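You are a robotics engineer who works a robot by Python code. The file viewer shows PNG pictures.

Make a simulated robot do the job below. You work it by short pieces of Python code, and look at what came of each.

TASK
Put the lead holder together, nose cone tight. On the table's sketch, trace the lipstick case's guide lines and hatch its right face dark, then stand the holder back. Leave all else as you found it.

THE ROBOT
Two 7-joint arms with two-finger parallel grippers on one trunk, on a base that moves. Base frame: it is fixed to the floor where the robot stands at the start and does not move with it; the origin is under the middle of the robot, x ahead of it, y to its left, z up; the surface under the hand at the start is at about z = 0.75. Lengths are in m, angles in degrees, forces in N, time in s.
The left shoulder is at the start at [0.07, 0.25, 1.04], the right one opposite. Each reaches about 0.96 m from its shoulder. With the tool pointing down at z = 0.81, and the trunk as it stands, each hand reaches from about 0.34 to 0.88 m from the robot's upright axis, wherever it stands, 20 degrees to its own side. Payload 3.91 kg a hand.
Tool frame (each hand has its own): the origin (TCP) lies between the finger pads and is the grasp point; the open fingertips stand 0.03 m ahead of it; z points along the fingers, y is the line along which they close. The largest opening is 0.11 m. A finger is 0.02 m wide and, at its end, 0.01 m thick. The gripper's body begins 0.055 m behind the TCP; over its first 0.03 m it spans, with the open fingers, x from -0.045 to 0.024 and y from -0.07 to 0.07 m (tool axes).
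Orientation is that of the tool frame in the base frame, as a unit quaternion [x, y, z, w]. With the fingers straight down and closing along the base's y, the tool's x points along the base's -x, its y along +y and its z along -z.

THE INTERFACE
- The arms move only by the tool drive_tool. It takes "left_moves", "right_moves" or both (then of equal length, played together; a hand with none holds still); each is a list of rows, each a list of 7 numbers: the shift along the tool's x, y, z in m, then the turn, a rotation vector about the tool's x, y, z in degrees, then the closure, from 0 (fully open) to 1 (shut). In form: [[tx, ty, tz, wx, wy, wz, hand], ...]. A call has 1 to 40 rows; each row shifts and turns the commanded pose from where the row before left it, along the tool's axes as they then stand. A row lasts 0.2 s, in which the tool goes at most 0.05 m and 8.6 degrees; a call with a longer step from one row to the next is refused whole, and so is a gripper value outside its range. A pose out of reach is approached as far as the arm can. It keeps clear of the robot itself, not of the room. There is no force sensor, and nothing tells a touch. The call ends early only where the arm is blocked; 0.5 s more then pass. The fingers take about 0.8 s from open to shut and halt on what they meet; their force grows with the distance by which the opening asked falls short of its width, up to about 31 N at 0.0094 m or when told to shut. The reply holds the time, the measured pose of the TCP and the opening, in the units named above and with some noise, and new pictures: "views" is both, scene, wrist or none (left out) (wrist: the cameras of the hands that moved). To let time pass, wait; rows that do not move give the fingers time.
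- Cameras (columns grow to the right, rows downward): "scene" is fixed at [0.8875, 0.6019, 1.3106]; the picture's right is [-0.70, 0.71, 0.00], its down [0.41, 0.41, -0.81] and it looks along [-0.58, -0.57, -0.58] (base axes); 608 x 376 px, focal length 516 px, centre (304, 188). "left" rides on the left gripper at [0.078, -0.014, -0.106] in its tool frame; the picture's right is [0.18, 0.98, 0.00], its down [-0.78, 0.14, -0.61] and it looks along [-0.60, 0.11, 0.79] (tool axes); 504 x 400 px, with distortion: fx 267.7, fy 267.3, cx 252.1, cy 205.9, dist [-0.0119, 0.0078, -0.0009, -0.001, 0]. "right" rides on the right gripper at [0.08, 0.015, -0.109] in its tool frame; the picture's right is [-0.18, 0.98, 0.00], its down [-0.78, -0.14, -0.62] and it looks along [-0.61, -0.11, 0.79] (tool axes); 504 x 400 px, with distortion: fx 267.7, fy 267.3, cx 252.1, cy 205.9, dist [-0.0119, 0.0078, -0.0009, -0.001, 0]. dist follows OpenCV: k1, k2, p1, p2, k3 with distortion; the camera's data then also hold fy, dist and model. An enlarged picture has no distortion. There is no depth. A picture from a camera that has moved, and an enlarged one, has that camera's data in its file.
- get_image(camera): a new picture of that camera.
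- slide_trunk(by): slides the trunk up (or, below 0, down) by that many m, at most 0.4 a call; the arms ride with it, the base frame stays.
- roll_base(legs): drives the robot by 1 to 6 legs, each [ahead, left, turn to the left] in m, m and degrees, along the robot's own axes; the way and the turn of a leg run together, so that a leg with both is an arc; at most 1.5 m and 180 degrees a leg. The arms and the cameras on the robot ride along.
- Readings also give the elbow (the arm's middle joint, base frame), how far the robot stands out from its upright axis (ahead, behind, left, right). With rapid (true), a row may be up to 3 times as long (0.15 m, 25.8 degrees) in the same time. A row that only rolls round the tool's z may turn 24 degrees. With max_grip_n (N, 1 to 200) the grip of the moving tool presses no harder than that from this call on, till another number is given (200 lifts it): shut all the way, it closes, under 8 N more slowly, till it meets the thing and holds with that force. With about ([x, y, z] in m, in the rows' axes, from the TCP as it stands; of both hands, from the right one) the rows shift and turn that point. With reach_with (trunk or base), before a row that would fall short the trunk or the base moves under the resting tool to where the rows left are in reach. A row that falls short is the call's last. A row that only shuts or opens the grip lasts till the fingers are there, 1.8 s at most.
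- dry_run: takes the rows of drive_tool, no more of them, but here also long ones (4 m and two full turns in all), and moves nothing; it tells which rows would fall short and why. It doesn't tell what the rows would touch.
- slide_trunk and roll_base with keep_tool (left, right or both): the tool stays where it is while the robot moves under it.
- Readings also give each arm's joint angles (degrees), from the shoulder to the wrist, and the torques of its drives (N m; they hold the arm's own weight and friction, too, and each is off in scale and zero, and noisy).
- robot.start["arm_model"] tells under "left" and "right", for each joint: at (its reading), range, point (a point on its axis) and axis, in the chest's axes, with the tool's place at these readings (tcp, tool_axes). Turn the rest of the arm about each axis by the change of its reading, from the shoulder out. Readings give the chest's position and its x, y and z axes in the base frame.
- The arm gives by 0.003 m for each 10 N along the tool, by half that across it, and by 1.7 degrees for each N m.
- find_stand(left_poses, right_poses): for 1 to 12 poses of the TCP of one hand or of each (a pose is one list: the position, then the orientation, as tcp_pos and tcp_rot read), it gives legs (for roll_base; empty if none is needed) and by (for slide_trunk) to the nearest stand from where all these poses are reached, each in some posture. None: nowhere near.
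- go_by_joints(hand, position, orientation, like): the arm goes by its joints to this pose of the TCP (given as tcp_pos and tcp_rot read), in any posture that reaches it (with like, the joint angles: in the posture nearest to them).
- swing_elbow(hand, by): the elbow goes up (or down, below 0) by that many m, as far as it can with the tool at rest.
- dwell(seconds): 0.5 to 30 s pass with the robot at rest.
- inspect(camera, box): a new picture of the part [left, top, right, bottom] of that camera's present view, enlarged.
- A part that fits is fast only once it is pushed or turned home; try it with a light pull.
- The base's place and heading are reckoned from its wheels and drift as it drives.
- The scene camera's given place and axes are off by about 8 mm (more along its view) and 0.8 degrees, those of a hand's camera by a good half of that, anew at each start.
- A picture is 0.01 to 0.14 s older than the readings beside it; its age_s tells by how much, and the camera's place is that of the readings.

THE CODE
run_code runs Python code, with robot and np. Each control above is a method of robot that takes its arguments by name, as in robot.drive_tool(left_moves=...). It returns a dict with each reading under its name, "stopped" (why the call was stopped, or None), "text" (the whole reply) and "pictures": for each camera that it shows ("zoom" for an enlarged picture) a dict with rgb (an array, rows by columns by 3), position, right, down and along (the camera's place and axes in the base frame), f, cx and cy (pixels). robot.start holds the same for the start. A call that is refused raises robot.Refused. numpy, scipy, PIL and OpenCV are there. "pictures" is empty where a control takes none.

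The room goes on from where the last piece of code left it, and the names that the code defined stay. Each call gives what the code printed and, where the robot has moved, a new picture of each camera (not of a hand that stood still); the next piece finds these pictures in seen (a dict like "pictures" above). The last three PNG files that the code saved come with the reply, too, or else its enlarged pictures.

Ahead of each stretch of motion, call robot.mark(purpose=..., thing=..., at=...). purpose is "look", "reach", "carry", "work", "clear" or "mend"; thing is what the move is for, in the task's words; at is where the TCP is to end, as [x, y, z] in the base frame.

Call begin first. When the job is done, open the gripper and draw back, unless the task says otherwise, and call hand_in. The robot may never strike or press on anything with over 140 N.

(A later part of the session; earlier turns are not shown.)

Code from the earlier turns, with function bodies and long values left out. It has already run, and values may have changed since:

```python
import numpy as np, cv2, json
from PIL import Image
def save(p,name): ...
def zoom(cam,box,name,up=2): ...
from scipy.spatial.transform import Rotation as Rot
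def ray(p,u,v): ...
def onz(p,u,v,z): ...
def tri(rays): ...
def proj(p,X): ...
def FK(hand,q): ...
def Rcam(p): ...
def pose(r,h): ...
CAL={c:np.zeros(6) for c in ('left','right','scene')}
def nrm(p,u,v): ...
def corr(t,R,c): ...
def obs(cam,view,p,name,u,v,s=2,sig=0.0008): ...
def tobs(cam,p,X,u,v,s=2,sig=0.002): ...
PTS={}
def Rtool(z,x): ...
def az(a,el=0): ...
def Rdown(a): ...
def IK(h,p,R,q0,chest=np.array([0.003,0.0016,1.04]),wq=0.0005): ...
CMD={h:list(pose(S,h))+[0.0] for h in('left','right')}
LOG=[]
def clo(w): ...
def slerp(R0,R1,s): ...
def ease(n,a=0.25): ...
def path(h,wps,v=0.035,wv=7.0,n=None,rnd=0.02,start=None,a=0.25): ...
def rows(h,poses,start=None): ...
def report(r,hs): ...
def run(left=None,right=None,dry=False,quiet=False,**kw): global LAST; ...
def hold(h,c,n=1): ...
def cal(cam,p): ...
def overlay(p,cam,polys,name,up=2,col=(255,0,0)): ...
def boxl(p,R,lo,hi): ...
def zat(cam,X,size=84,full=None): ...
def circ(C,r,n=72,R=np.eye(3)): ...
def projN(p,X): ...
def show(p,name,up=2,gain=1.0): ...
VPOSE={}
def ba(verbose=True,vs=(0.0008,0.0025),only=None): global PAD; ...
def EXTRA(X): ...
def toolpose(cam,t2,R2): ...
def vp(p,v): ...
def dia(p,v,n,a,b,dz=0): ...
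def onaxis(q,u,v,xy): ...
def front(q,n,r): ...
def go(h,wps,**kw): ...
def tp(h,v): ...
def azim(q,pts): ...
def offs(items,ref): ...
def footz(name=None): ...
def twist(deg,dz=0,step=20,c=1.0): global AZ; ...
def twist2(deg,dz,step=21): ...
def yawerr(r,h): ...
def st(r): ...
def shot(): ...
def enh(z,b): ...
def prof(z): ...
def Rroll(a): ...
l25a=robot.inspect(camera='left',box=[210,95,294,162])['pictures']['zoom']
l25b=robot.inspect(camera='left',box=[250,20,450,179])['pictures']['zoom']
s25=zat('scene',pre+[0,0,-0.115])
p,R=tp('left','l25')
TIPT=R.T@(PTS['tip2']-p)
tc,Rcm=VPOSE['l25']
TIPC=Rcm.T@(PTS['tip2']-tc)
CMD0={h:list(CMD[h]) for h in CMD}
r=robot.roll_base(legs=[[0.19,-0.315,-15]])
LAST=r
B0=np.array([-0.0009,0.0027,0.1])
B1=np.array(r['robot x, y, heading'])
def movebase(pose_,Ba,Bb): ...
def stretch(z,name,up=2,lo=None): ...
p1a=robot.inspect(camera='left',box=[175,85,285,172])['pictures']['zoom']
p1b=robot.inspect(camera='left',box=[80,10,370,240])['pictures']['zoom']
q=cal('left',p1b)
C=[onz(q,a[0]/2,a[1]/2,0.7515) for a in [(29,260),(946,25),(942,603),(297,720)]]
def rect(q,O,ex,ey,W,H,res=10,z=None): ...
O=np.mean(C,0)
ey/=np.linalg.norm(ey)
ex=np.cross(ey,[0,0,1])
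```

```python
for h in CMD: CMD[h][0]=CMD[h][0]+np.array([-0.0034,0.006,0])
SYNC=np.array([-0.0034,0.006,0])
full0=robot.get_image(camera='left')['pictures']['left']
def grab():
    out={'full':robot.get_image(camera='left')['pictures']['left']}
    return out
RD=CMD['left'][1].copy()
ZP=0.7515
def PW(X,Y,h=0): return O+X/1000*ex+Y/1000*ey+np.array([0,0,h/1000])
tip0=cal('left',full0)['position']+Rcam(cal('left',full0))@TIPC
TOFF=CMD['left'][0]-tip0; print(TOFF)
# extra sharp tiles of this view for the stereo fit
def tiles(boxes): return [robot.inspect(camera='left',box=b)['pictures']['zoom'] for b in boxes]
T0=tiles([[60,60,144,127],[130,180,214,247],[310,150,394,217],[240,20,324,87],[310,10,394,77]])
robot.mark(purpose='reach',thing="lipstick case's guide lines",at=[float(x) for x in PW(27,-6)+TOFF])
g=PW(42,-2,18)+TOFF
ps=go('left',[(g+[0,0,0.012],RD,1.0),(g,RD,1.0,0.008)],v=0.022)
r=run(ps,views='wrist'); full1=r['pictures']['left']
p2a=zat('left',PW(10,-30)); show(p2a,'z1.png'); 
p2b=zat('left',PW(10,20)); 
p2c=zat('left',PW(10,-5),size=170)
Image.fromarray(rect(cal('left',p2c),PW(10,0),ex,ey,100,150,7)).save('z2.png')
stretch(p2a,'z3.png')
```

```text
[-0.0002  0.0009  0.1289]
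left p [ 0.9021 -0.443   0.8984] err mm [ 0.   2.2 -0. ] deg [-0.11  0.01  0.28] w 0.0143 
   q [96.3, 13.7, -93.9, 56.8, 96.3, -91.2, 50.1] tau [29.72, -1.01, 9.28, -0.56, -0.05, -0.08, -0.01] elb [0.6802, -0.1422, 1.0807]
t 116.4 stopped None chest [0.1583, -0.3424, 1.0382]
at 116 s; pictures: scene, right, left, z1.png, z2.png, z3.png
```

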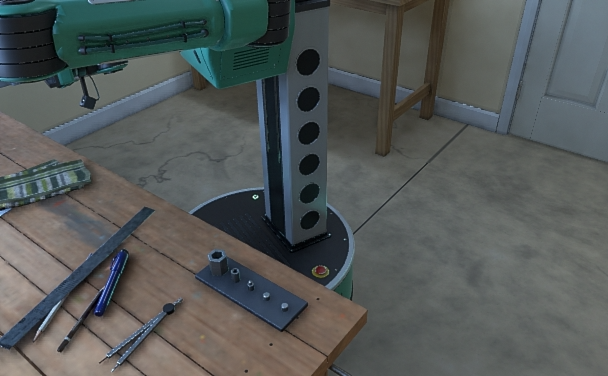

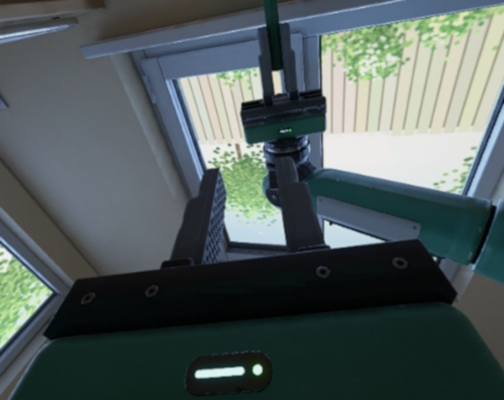

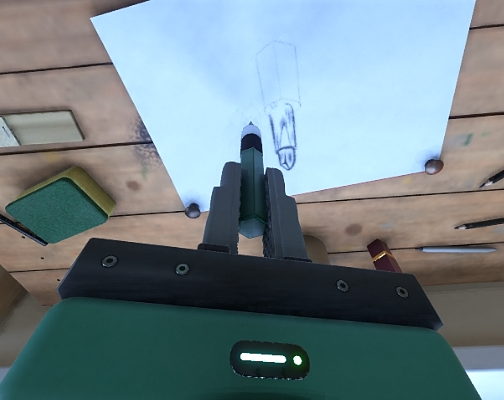

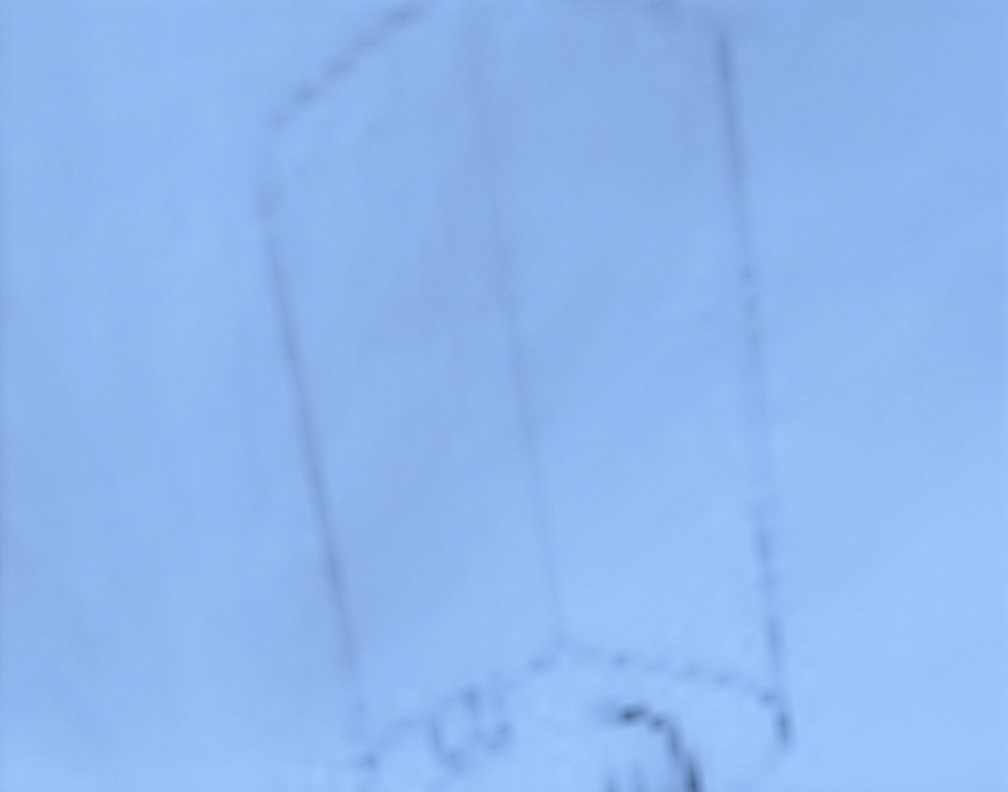

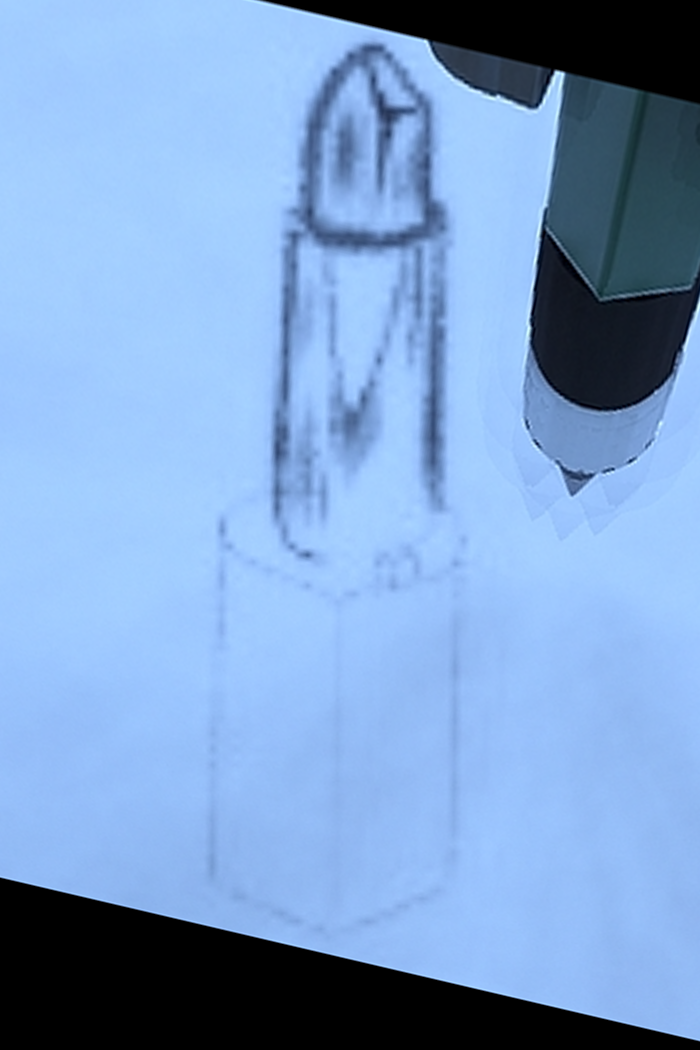

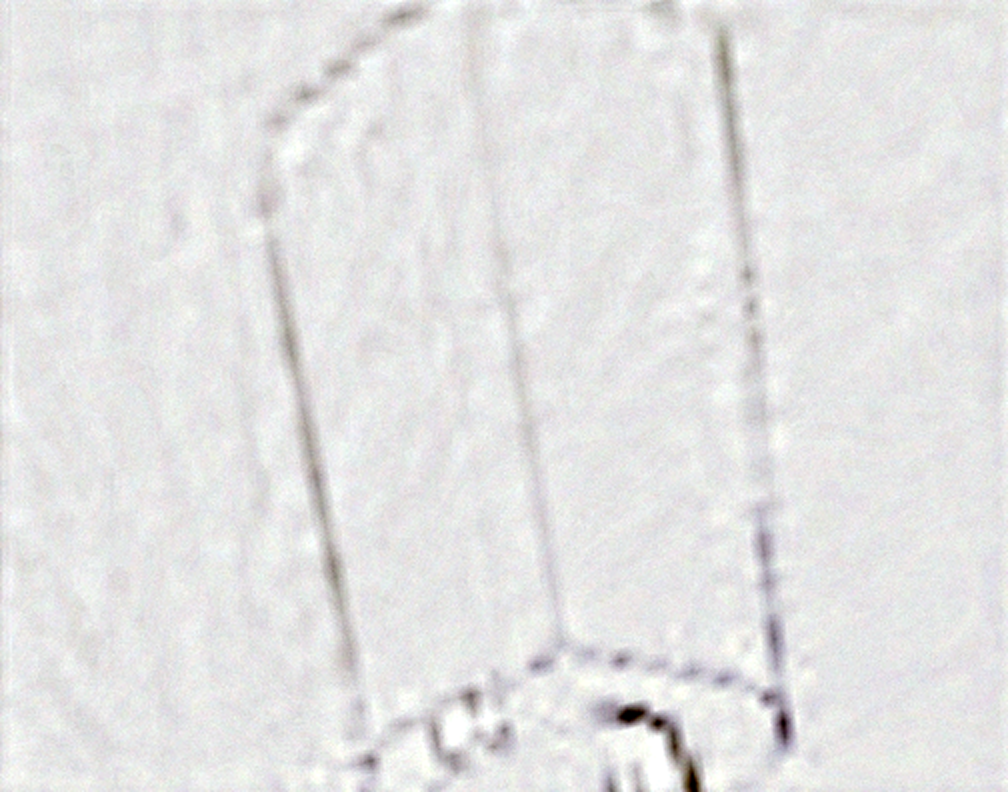

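```python
def ink(z,sig=14):
    g=np.asarray(z['rgb']).astype(np.float32).mean(2)
    k=cv2.getStructuringElement(cv2.MORPH_ELLIPSE,(2*sig+1,2*sig+1))
    bg=cv2.GaussianBlur(cv2.medianBlur(np.clip(g,0,255).astype(np.uint8),4*sig+1).astype(np.float32),(0,0),sig/2)
    return 1-g/bg
def rectf(q,img,O_,W,H,res=10):
    u=(np.arange(int(W*res))+.5)/res-W/2; v=H/2-(np.arange(int(H*res))+.5)/res
    U,V=np.meshgrid(u,v); X=O_+np.outer(U.ravel()/1000,ex)+np.outer(V.ravel()/1000,ey)
    uv=projN(q,X).astype(np.float32)-0.5
    m=(uv[:,0]>3)&(uv[:,0]<img.shape[1]-4)&(uv[:,1]>3)&(uv[:,1]<img.shape[0]-4)
    return cv2.remap(img.astype(np.float32),uv[:,0].reshape(U.shape),uv[:,1].reshape(U.shape),cv2.INTER_LINEAR),m.reshape(U.shape)
Z1=[zat('left',PW(x,y),size=s) for x,y,s in [(10,-45,84),(10,-25,84),(10,-5,84),(10,-28,120),(8,-28,110),(12,-20,130),(10,10,84)]]
acc=0;wt=0
for z in Z1:
    a,m=rectf(cal('left',z),ink(z),PW(10,-25),60,80,12); acc=acc+a*m; wt=wt+m
M1=acc/np.maximum(wt,1)
def grid(im,cx,cy,W,H,res,step=10):
    im=cv2.cvtColor(im,cv2.COLOR_GRAY2RGB) if im.ndim==2 else im.copy()
    for X in range(int(np.ceil((cx-W/2)/step))*step,int(cx+W/2)+1,step):
        u=int((X-cx+W/2)*res); cv2.line(im,(u,0),(u,12),(255,0,0),1); cv2.putText(im,str(X),(u+2,24),0,0.45,(255,0,0),1)
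    for Y in range(int(np.ceil((cy-H/2)/step))*step,int(cy+H/2)+1,step):
        v=int((cy+H/2-Y)*res); cv2.line(im,(0,v),(12,v),(255,0,0),1); cv2.putText(im,str(Y),(14,v+4),0,0.45,(255,0,0),1)
    return im
Image.fromarray(grid(np.clip(235-cv2.GaussianBlur(M1,(0,0),1.5)*2200,0,255).astype(np.uint8),10,-25,60,80,12)).save('z1.png')
a,m=rectf(cal('left',p1a),ink(p1a,10),PW(10,-25),60,80,12); M0=a*m
Image.fromarray(grid(np.clip(235-cv2.GaussianBlur(M0,(0,0),1.5)*2200,0,255).astype(np.uint8),10,-25,60,80,12)).save('z2.png')
```

```text
at 116 s; pictures: z1.png, z2.png
```

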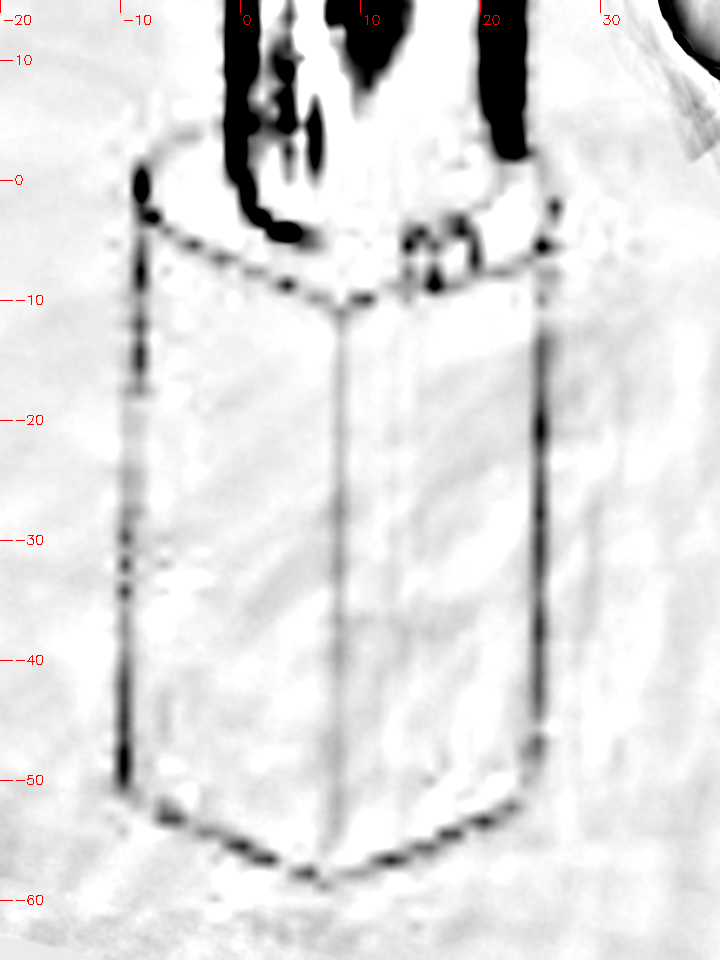

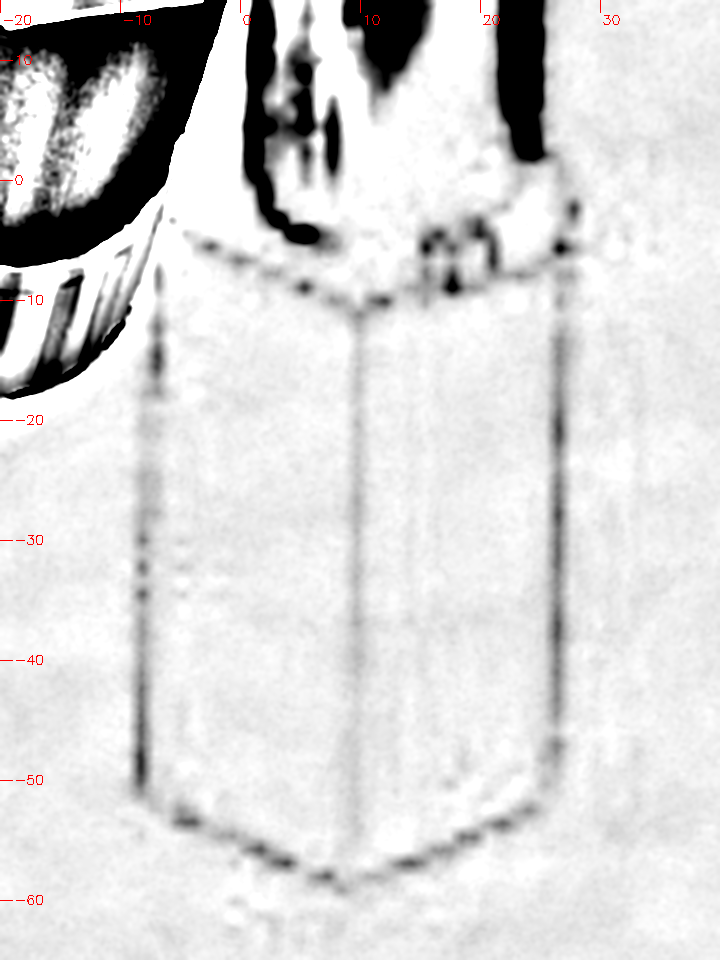

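```python
def projD(p,t,R,X):
    q=(X-t)@R; x=q[:,0]/q[:,2]; y=q[:,1]/q[:,2]
    if p.get('dist') is not None:
        k1,k2,p1,p2,k3=p['dist']; r2=x*x+y*y; f=1+k1*r2+k2*r2*r2+k3*r2**3
        x,y=x*f+2*p1*x*y+p2*(r2+2*x*x), y*f+p1*(r2+2*y*y)+2*p2*x*y
    return np.c_[p['cx']+p['f']*x,p['cy']+p.get('fy',p['f'])*y]
def campose(p): return corr(np.array(p['position'],float),Rcam(p),CAL['left'])
REFT,REFR=campose(full1)
RES=2; GX=np.arange(-260,290,1/RES); GY=np.arange(170,-150,-1/RES); GU,GV=np.meshgrid(GX,GY)
GP=O+np.outer(GU.ravel()/1000,ex)+np.outer(GV.ravel()/1000,ey)
def rectfull(p,t,R,img=None,off=0.5):
    uv=(projD(p,t,R,GP)-off).astype(np.float32); img=np.asarray(p['rgb']).astype(np.uint8) if img is None else img
    return cv2.remap(img,uv[:,0].reshape(GU.shape),uv[:,1].reshape(GU.shape),cv2.INTER_LINEAR)
Image.fromarray(grid(rectfull(full1,REFT,REFR),15,10,550,320,2,50)).save('z1.png')
Image.fromarray(grid(rectfull(full0,*campose(full0)),15,10,550,320,2,50)).save('z2.png')
def topaper(X): return 1000*np.array([(X-O)@ex,(X-O)@ey,(X-O)[2]])
print('tip',topaper(REFT+REFR@TIPC))
tz=robot.inspect(camera='left',box=[210,95,294,162])['pictures']['zoom']; show(tz,'z3.png')
```

```text
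tip [40.4149 -1.7914 16.8875]
at 116 s; pictures: z1.png, z2.png, z3.png
```

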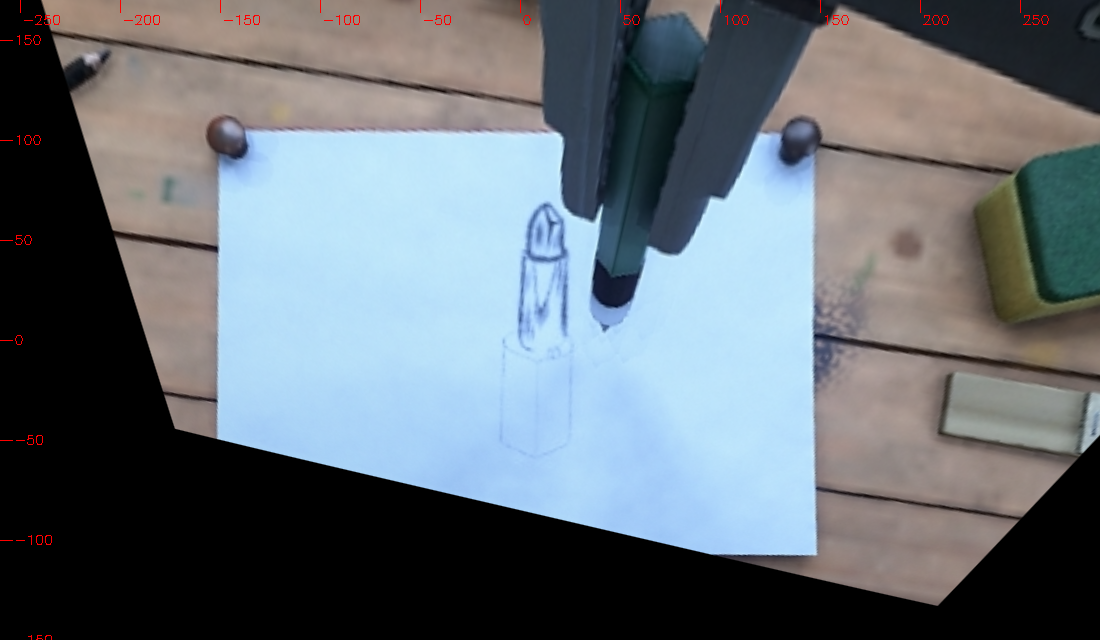

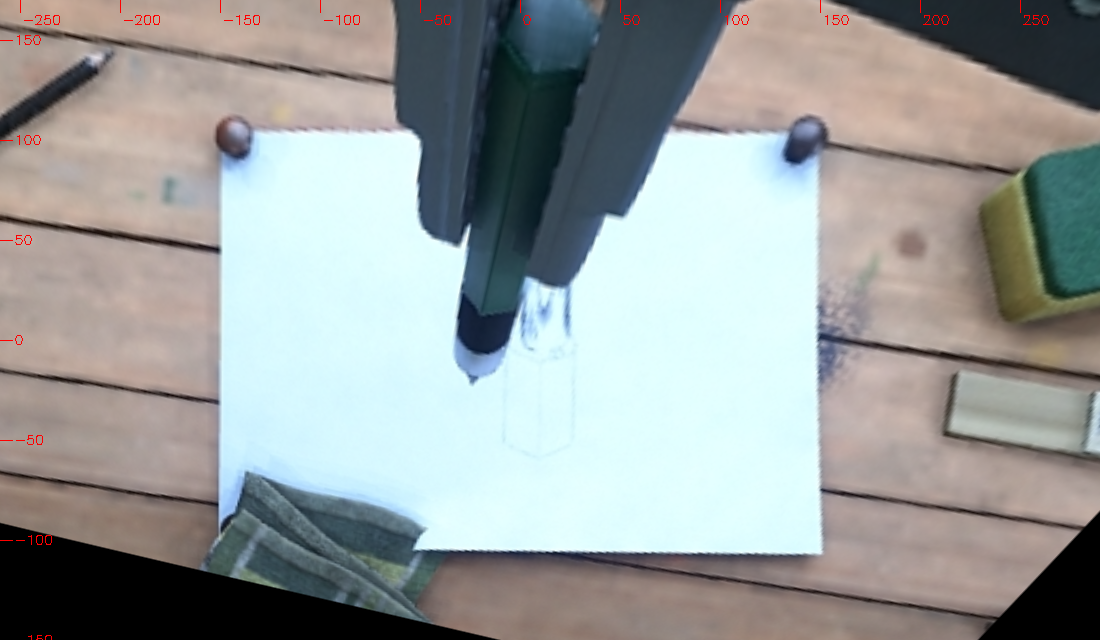

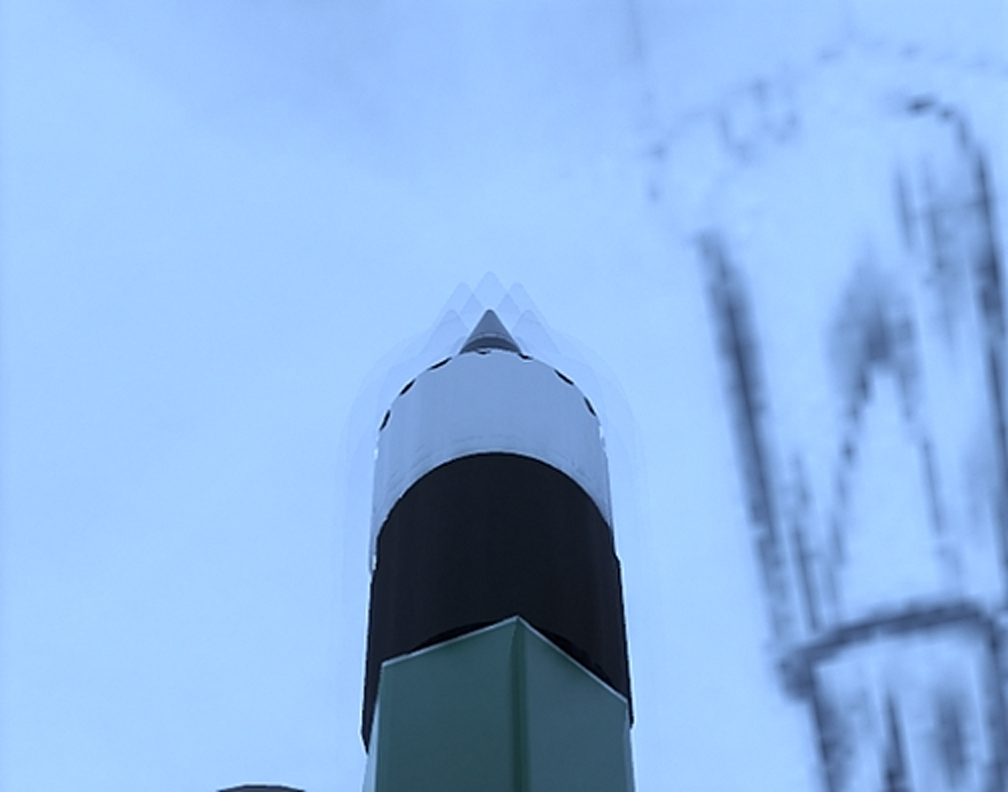

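```python
GM=np.ones((400,504),np.uint8)*255
cv2.fillPoly(GM,[np.array([[0,400],[0,300],[45,285],[85,228],[190,232],[200,180],[218,152],[232,150],[232,112],[270,112],[272,156],[290,160],[305,190],[320,250],[425,264],[504,320],[504,400]])],0)
GM[:4]=0;GM[:,:4]=0;GM[:,-4:]=0
def pmask(polys):
    m=np.zeros(GU.shape,np.uint8)
    for pl in polys: cv2.fillPoly(m,[np.array([[(x-GX[0])*RES,(GY[0]-y)*RES] for x,y in pl]).astype(np.int32)],1)
    return m>0
def rc(x0,y0,x1,y1): return [(x0,y0),(x1,y0),(x1,y1),(x0,y1)]
BAD=pmask([rc(-166,80,-125,122),rc(122,78,163,122),rc(215,0,300,110),rc(200,-66,300,-8),rc(-260,90,-195,150),rc(-175,-150,-30,-55),rc(-20,-68,36,3),rc(-260,160,290,170)])
def hp(img,m):
    g=np.log(img.astype(np.float32).mean(2)+10); mf=m.astype(np.float32)
    def nb(s): return cv2.GaussianBlur(g*mf,(0,0),s)/np.maximum(cv2.GaussianBlur(mf,(0,0),s),1e-3)
    return nb(2.0)-nb(7)
def view_hp(p,t,R):
    im=rectfull(p,t,R); m=(rectfull(p,t,R,GM)>250)&~BAD
    return hp(im,m),cv2.erode(m.astype(np.uint8),np.ones((13,13),np.uint8))>0
class Ref: pass
def mkref(h,m):
    r=Ref(); gy,gx=np.gradient(h); gx*=RES; gy*=-RES; mag=np.hypot(gx,gy)
    r.sel=m&(mag>0.004); r.h=h; r.gx=gx; r.gy=gy; return r
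REF=mkref(*view_hp(full1,REFT,REFR))
def track(p,init=None,ref=None,sub=None,it=10,verbose=False):
    ref=ref or REF; t,R=init or campose(p); t=t.copy()
    for k in range(it):
        h,m=view_hp(p,t,R); s=ref.sel&m
        if sub is not None: s=s&sub
        X=GP[s.ravel()]; d=X-t
        a=(h[s]@ref.h[s])/(ref.h[s]@ref.h[s]) if k>2 else 1.0
        e=h[s]/a-ref.h[s]; G=np.outer(ref.gx[s],ex)+np.outer(ref.gy[s],ey); G*=1000
        # plane point moves by (I - d n^T/(n.d)) (dt + w x d)
        Gp=G.copy(); Gp[:,2]-= (G*d).sum(1)/d[:,2]
        J=np.c_[Gp,np.cross(d,Gp)]
        w=1/(1+(e/(2.5*np.median(np.abs(e))+1e-4))**2)
        x=np.linalg.solve((J*w[:,None]).T@J,(J*w[:,None]).T@e)
        t=t+x[:3]; R=cv2.Rodrigues(x[3:])[0]@R
        if verbose: print(k,(x[:3]*1000).round(3),np.degrees(x[3:]).round(3),np.median(np.abs(e)).round(4),s.sum())
        if np.abs(x[:3]).max()<1e-5 and k>3: break
    return t,R
t0,R0=track(full0,verbose=True,it=14); tn,Rn=campose(full0)
print((t0-tn)*1000,np.degrees(Rot.from_matrix(R0@Rn.T).as_rotvec()),topaper(t0+R0@TIPC),topaper(tn+Rn@TIPC))
h0_,m0_=view_hp(full0,t0,R0)
Image.fromarray(np.clip(128+np.dstack([REF.h*(REF.sel|1),h0_*m0_,h0_*m0_])*600,0,255).astype(np.uint8)).save('z1.png')
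```

```text
0 [0.849 0.294 0.379] [ 0.015  0.134 -0.007] 0.0098 80623
1 [ 0.309  0.133 -0.005] [0.022 0.04  0.004] 0.008 80561
2 [ 0.034  0.123 -0.225] [ 0.016 -0.01   0.002] 0.0068 80494
3 [-0.09   0.284 -0.325] [ 0.003 -0.032 -0.007] 0.0069 80455
4 [-0.132  0.208 -0.324] [-0.001 -0.038 -0.008] 0.0057 80415
5 [-0.082  0.147 -0.202] [-0.005 -0.024 -0.007] 0.005 80389
6 [-0.049  0.108 -0.127] [-0.005 -0.015 -0.006] 0.0047 80386
7 [-0.035  0.085 -0.088] [-0.005 -0.011 -0.005] 0.0047 80386
8 [-0.024  0.064 -0.062] [-0.005 -0.008 -0.004] 0.0046 80386
9 [-0.017  0.049 -0.044] [-0.004 -0.005 -0.003] 0.0046 80386
10 [-0.012  0.04  -0.032] [-0.003 -0.004 -0.003] 0.0046 80386
11 [-0.008  0.031 -0.023] [-0.003 -0.003 -0.002] 0.0046 80386
12 [-0.006  0.025 -0.017] [-0.002 -0.002 -0.002] 0.0046 80386
13 [-0.003  0.02  -0.012] [-0.002 -0.001 -0.001] 0.0046 80386
[ 0.7321  1.6101 -1.1058] [ 0.0219  0.0216 -0.0479] [-33.0415 -51.391   83.4134] [-31.6522 -52.4553  84.552 ]
at 116 s; pictures: z1.png
```

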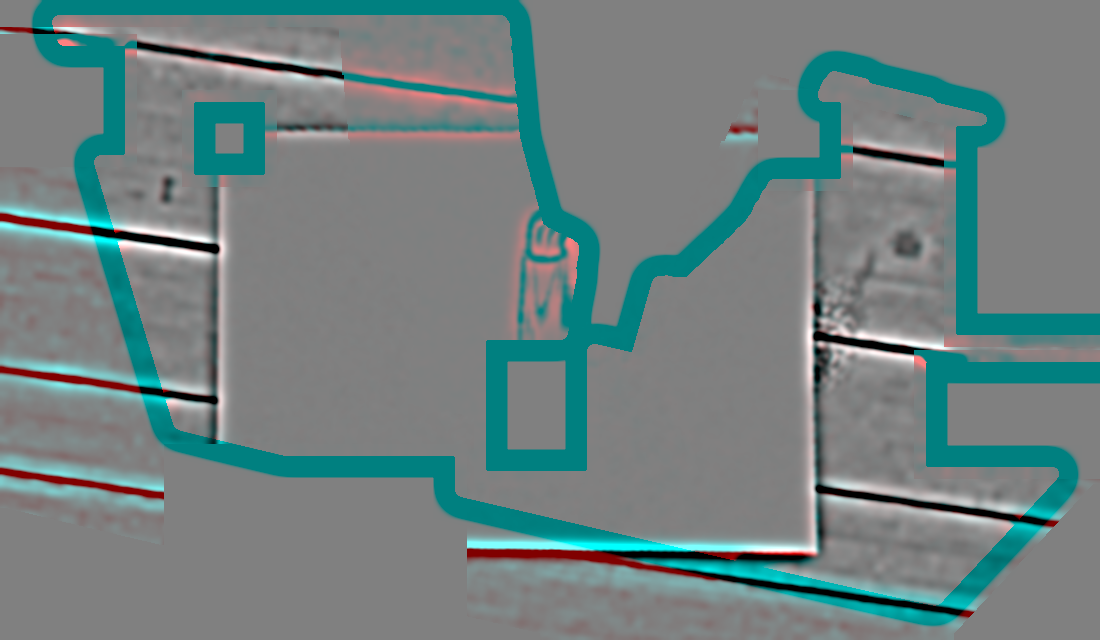

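```python
BAD|=pmask([rc(60,-150,165,-75)])
REF=mkref(*view_hp(full1,REFT,REFR))
def track(p,init=None,ref=None,sub=None,it=14,verbose=False):
    ref=ref or REF; t,R=init or campose(p); t=t.copy()
    for k in range(it):
        h,m=view_hp(p,t,R); s=ref.sel&m
        if sub is not None: s=s&sub
        X=GP[s.ravel()]; d=X-t
        a=(h[s]@ref.h[s])/(ref.h[s]@ref.h[s]) if k>2 else 1.0
        e=h[s]/a-ref.h[s]; G=np.outer(ref.gx[s],ex)+np.outer(ref.gy[s],ey); mag=np.linalg.norm(G,axis=1); G*=1000
        Gp=G.copy(); Gp[:,2]-= (G*d).sum(1)/d[:,2]
        J=np.c_[Gp,np.cross(d,Gp)]
        sc=0.01+mag*(1.5 if k<3 else 0.6); w=1/(1+(e/sc)**2)/(0.3+mag*10)
        x=np.linalg.solve((J*w[:,None]).T@J,(J*w[:,None]).T@e)
        t=t+x[:3]; R=cv2.Rodrigues(x[3:])[0]@R
        if verbose: print(k,(x[:3]*1000).round(3),np.degrees(x[3:]).round(3),np.median(np.abs(e)).round(4),s.sum())
        if np.abs(x[:3]).max()<1.5e-5 and k>3: break
    return t,R
TR=[]
def cmdtip(): return topaper(CMD['left'][0]-TOFF)
def where(pr=True):
    p=robot.get_image(camera='left')['pictures']['left']; t,R=track(p); tip=topaper(t+R@TIPC); c=cmdtip()
    TR.append(dict(p=p,t=t,R=R,tip=tip,cmd=c,tau=LAST['left_joint torques']))
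    if pr: print('cmd',c.round(2),'tip',tip.round(2),'d',(tip-c).round(2),'tilt',np.degrees(Rot.from_matrix(R@REFR.T).as_rotvec()).round(2),'tau',LAST['left_joint torques'][:4],'nom',topaper(campose(p)[0]+campose(p)[1]@TIPC).round(1))
    return tip
def CP(X,Y,h): return [PW(X,Y,h)+TOFF,RD,1.0]
where()
robot.mark(purpose='work',thing="trace the lipstick case's guide lines",at=[float(x) for x in PW(8,-58)+TOFF])
ps=go('left',[CP(10.0,-10.7,12),CP(10.0,-10.7,6)+[0.003]],v=0.012)
r=run(ps,quiet=True); where()
```

```text
cmd [42. -2. 18.] tip [40.41 -1.79 16.88] d [-1.59  0.21 -1.12] tilt [-0. -0. -0.] tau [29.72, -1.01, 9.28, -0.56] nom [40.4 -1.8 16.9]
cmd [ 10.  -10.7   6. ] tip [  7.64 -10.76   4.69] d [-2.36 -0.06 -1.31] tilt [-0.   -0.04 -0.02] tau [29.08, 0.14, 9.84, -0.31] nom [  7.5 -11.3   4.5]
at 118 s; pictures: scene, right, left
```

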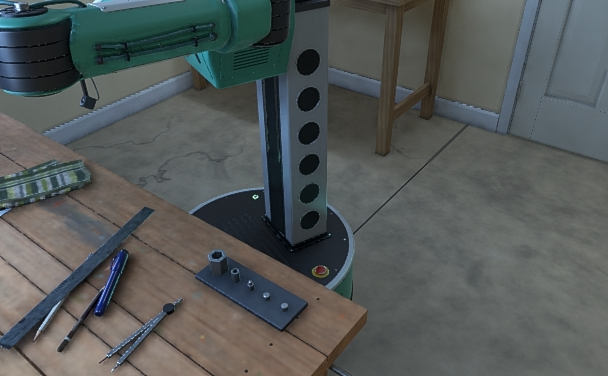

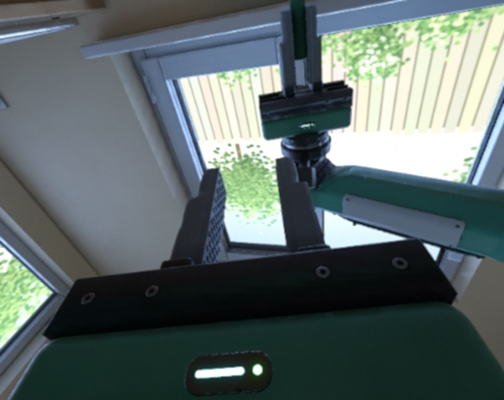

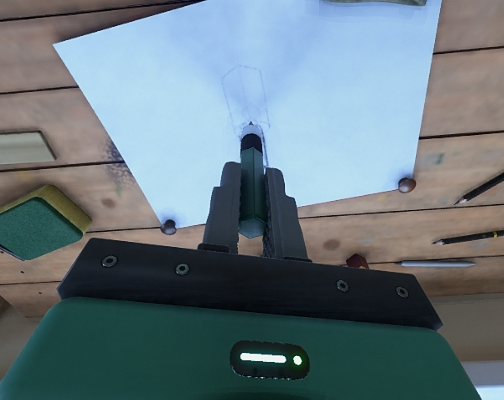

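```python
h=6.0; prev=TR[-1]['tip'][2]
for k in range(8):
    h-=1.5 if k==0 else 1.0
    r=run([CP(10.8,-10.5,h)],quiet=True); tip=where()
    if k>0 and (tip-cmdtip())[2]>-0.6: break
    prev=tip[2]
tz=robot.inspect(camera='left',box=[210,85,294,152])['pictures']['zoom']; show(tz,'z3.png')
```

```text
cmd [ 10.8 -10.5   4.5] tip [  8.42 -10.66   3.31] d [-2.38 -0.16 -1.19] tilt [-0.01 -0.01 -0.01] tau [29.43, -0.82, 9.24, 0.0] nom [  9.9 -10.    4.4]
cmd [ 10.8 -10.5   3.5] tip [  8.01 -10.02   3.07] d [-2.79  0.48 -0.43] tilt [-0.01 -0.04 -0.01] tau [28.43, -0.21, 9.95, -0.92] nom [  8.6 -10.8   3. ]
at 119 s; pictures: scene, right, z3.png
```

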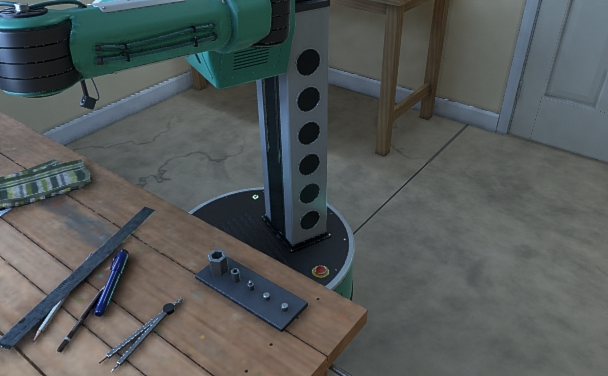

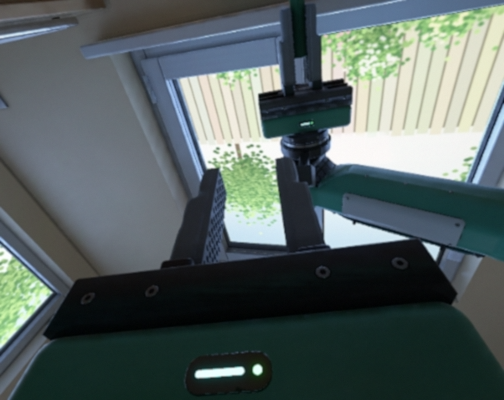

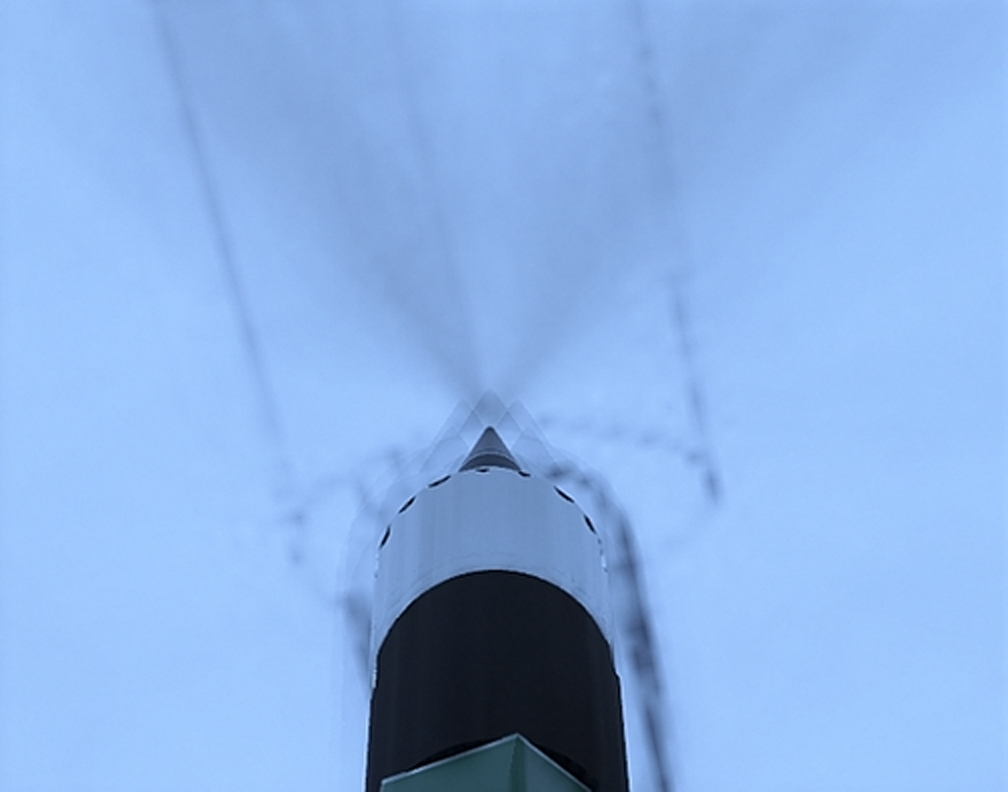

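```python
def onpaper(T):
    d=T['R']@TIPC; X=T['t']+d*(ZP-T['t'][2])/d[2]; return topaper(X)[:2]
print(onpaper(TR[-1]))
def line(pts,step=4.0,start=None,ease_=True):
    """pts: list of (X,Y,h) in command paper coords; each vertex is hit by a row"""
    cur=np.array(start if start is not None else cmdtip()); out=[]
    for p_ in pts:
        p_=np.array(p_,float); n=max(1,int(np.ceil(np.linalg.norm(p_-cur)/step-1e-6)))
        out+=[CP(*(cur+(p_-cur)*k/n)) for k in range(1,n+1)]; cur=p_
    return out
r=run(line([(10.8,-13,3.4),(10.5,-46,3.4),(10.0,-59.5,3.4)]),quiet=True); where(); print(onpaper(TR[-1]))
def look(name='z1.png',cx=8,cy=-27,W=56,H=76,res=13,guides=True,size=84,name2=None):
    T=TR[-1]; acc=0;wt=0
    full=dict(T['p']); full.update(position=T['t'],right=T['R'][:,0],down=T['R'][:,1],along=T['R'][:,2])
    zs=[]
    for (x,y) in [(cx,cy-18),(cx,cy+18)]:
        u,v=projD(T['p'],T['t'],T['R'],PW(x,y)[None])[0]; w=size;hh=size*400/504
        u=np.clip(u,w/2,504-w/2);v=np.clip(v,hh/2,400-hh/2)
        z=robot.inspect(camera='left',box=[float(u-w/2),float(v-hh/2),float(u+w/2),float(v+hh/2)])['pictures']['zoom']
        q=dict(z); q.update(position=T['t'],right=T['R'][:,0],down=T['R'][:,1],along=T['R'][:,2]); zs.append(q)
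        g=np.asarray(z['rgb']).astype(np.float32).mean(2); g/=np.percentile(g,80)
        a,m=rectf(q,g,PW(cx,cy),W,H,res); acc=acc+a*m; wt=wt+m
    A=acc/np.maximum(wt,1)
    im=grid(np.clip(A*220,0,255).astype(np.uint8),cx,cy,W,H,res)
    if guides:
        for pl in GUIDES:
            pl=np.array(pl)
            for a_,b_ in zip(pl[:-1],pl[1:]):
                for s in np.linspace(0,1,max(2,int(np.linalg.norm(b_-a_)/2.5))):
                    p_=a_+(b_-a_)*s; cv2.circle(im,(int((p_[0]-cx+W/2)*res),int((cy+H/2-p_[1])*res)),2,(255,0,0),-1)
    Image.fromarray(im).save(name)
    if name2: show(zs[0],name2)
    return A
GUIDES=[[(8.4,-10.5),(8.1,-45),(7.6,-58.5)],[(7.4,-58.5),(23,-52.3),(24.5,-50.5),(24.8,-46),(25.1,-6),(26.0,-2.3),(25.2,1.3),(23.6,2.3)],[(7.4,-58.5),(-6,-53),(-9.8,-51),(-9.6,-31),(-8.4,-15),(-8.3,1),(-6,3.3),(-2.5,4.2)],[(-8.3,-2.7),(8.4,-10.4),(25.1,-5.8)]]
A=look(name2='z2.png')
```

```text
[ 8.2692 -8.9077]
cmd [ 10.  -59.5   3.4] tip [  7.37 -58.26   3.39] d [-2.63  1.24 -0.01] tilt [-0.04 -0.07  0.04] tau [27.32, -1.44, 10.69, -0.54] nom [  8.7 -58.2   2.9]
[  7.6672 -57.0302]
at 122 s; pictures: scene, right, left, z1.png, z2.png
```

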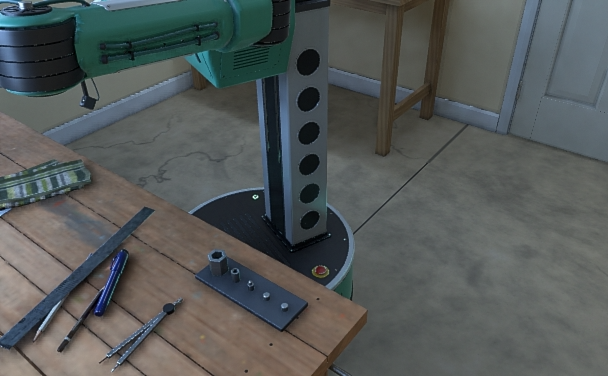

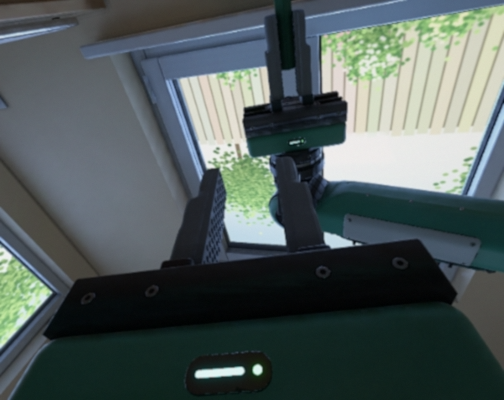

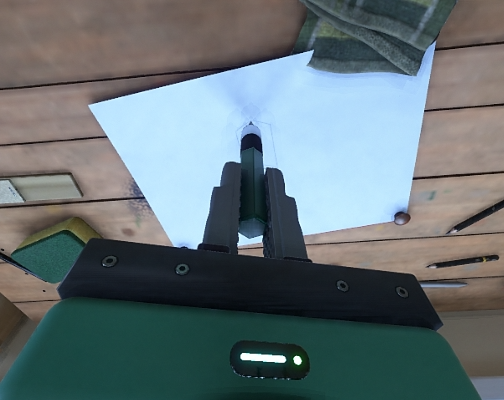

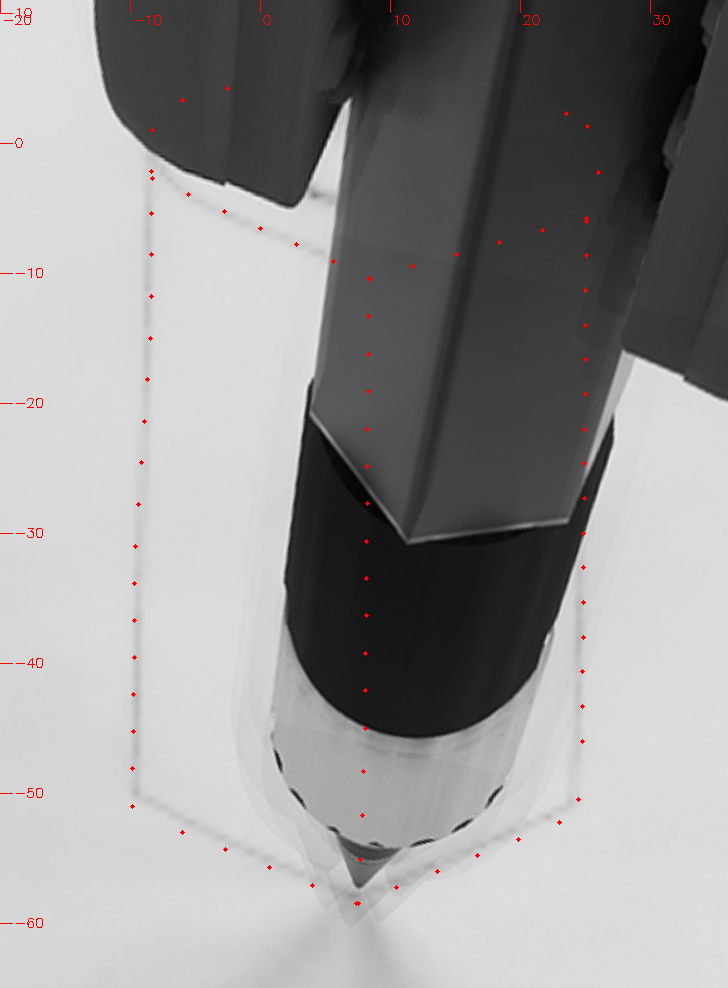

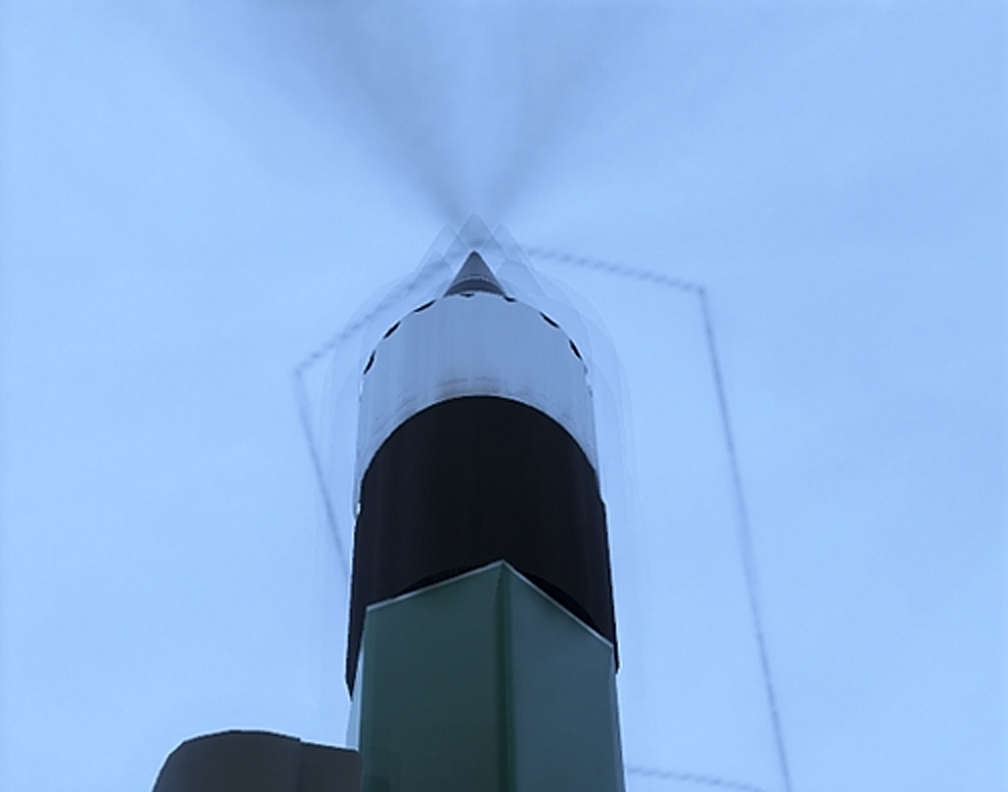

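```python
O=O+np.array([0,0,0.0032]); ZP=O[2]
GP=O+np.outer(GU.ravel()/1000,ex)+np.outer(GV.ravel()/1000,ey)
REF=mkref(*view_hp(full1,REFT,REFR))
nad=topaper(REFT); k=nad[2]/(nad[2]+3.2); print(nad,k)
GUIDES=[[tuple(nad[:2]+(np.array(p_)-nad[:2])*k) for p_ in pl] for pl in GUIDES]
for pl in GUIDES: print(np.round(pl,1).tolist())
for T in TR:
    T['t'],T['R']=track(T['p']); T['tip']=topaper(T['t']+T['R']@TIPC); T['cmd']=T['cmd']-[0,0,3.2]; print(T['cmd'].round(2),T['tip'].round(2),(T['tip']-T['cmd']).round(2))
A=look()
B=cv2.GaussianBlur(A,(0,0),1.5); bg=cv2.medianBlur(np.clip(A*200,0,255).astype(np.uint8),61)/200.
Image.fromarray(grid(np.clip(230+(B/np.maximum(bg,.1)-1)*2000,0,255).astype(np.uint8),8,-27,56,76,13)).save('z2.png')
```

```text
[ 19.427  -90.2939 259.2632] 0.9878078135226968
[[8.5, -11.5], [8.2, -45.6], [7.7, -58.9]]
[[7.5, -58.9], [23.0, -52.8], [24.4, -51.0], [24.7, -46.5], [25.0, -7.0], [25.9, -3.4], [25.1, 0.2], [23.5, 1.2]]
[[7.5, -58.9], [-5.7, -53.5], [-9.4, -51.5], [-9.2, -31.7], [-8.1, -15.9], [-8.0, -0.1], [-5.7, 2.2], [-2.2, 3.0]]
[[-8.0, -3.8], [8.5, -11.4], [25.0, -6.8]]
[42.  -2.  14.8] [40.41 -1.79 13.68] [-1.59  0.21 -1.12]
[ 10.  -10.7   2.8] [  8.06 -10.65   1.64] [-1.94  0.05 -1.16]
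[ 10.8 -10.5   1.3] [  8.83 -10.55   0.28] [-1.97 -0.05 -1.02]
[ 10.8 -10.5   0.3] [ 8.41 -9.92  0.04] [-2.39  0.58 -0.26]
[ 10.  -59.5   0.2] [  7.78 -57.56   0.36] [-2.22  1.94  0.16]
at 122 s; pictures: z1.png, z2.png
```

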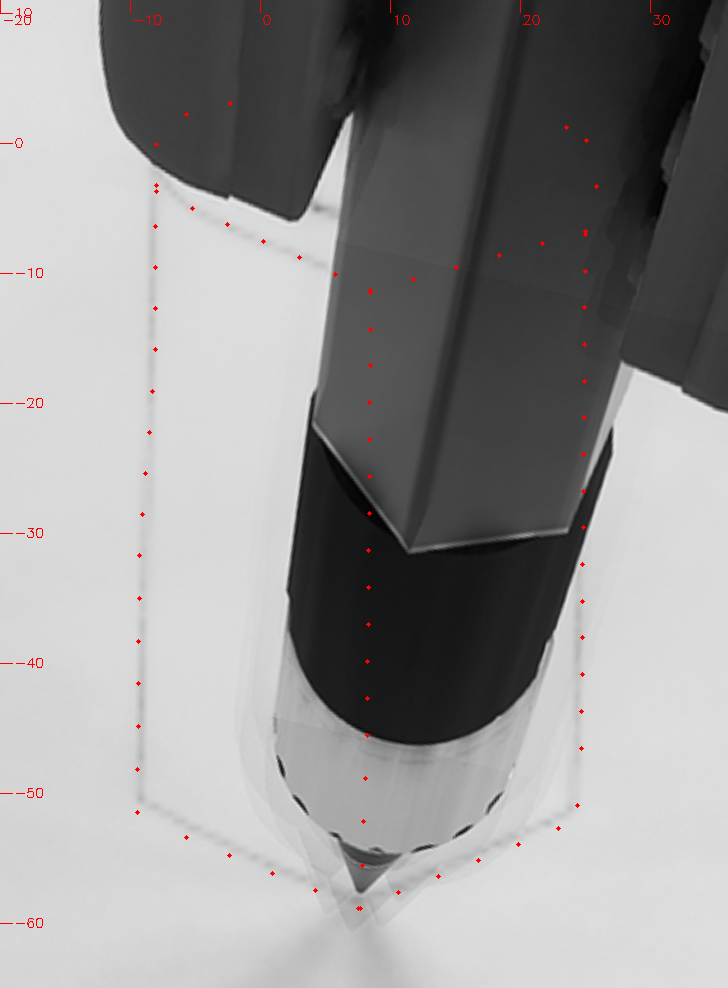

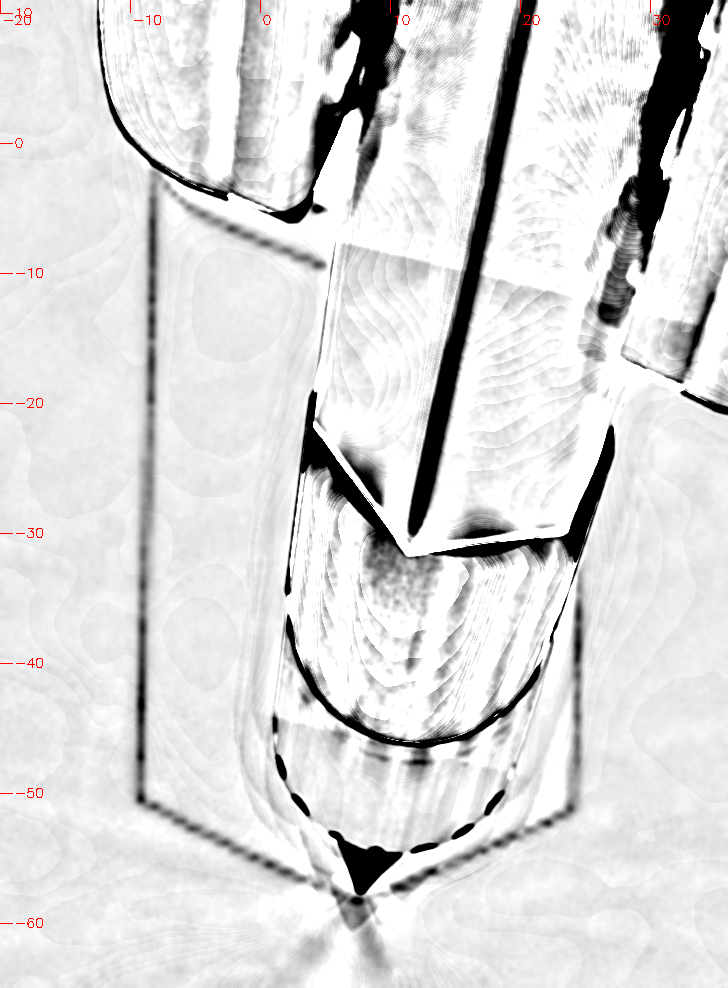

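```python
GUIDES=[[(8.5,-11.1),(7.4,-58.3)],[(7.4,-58.3),(24.2,-51.3),(25.0,-6.5)],[(7.4,-58.3),(-9.2,-50.6),(-8.1,-2.5)],[(-8.1,-3.4),(8.5,-11.1),(25.0,-6.5)]]
r=run(line([(9.6,-60.2,0.2),(6.0,-57.3,0.2),(-8.0,-50.4,0.2)],step=3.5),quiet=True); where()
A=look(name2='z2.png')
```

```text
cmd [ -8.  -50.4   0.2] tip [ -9.02 -49.18  -0.87] d [-1.02  1.22 -1.07] tilt [-0.11 -0.13 -0.05] tau [27.81, -0.98, 10.42, -0.92] nom [ -7.9 -51.    0.1]
at 124 s; pictures: scene, right, left, z1.png, z2.png
```

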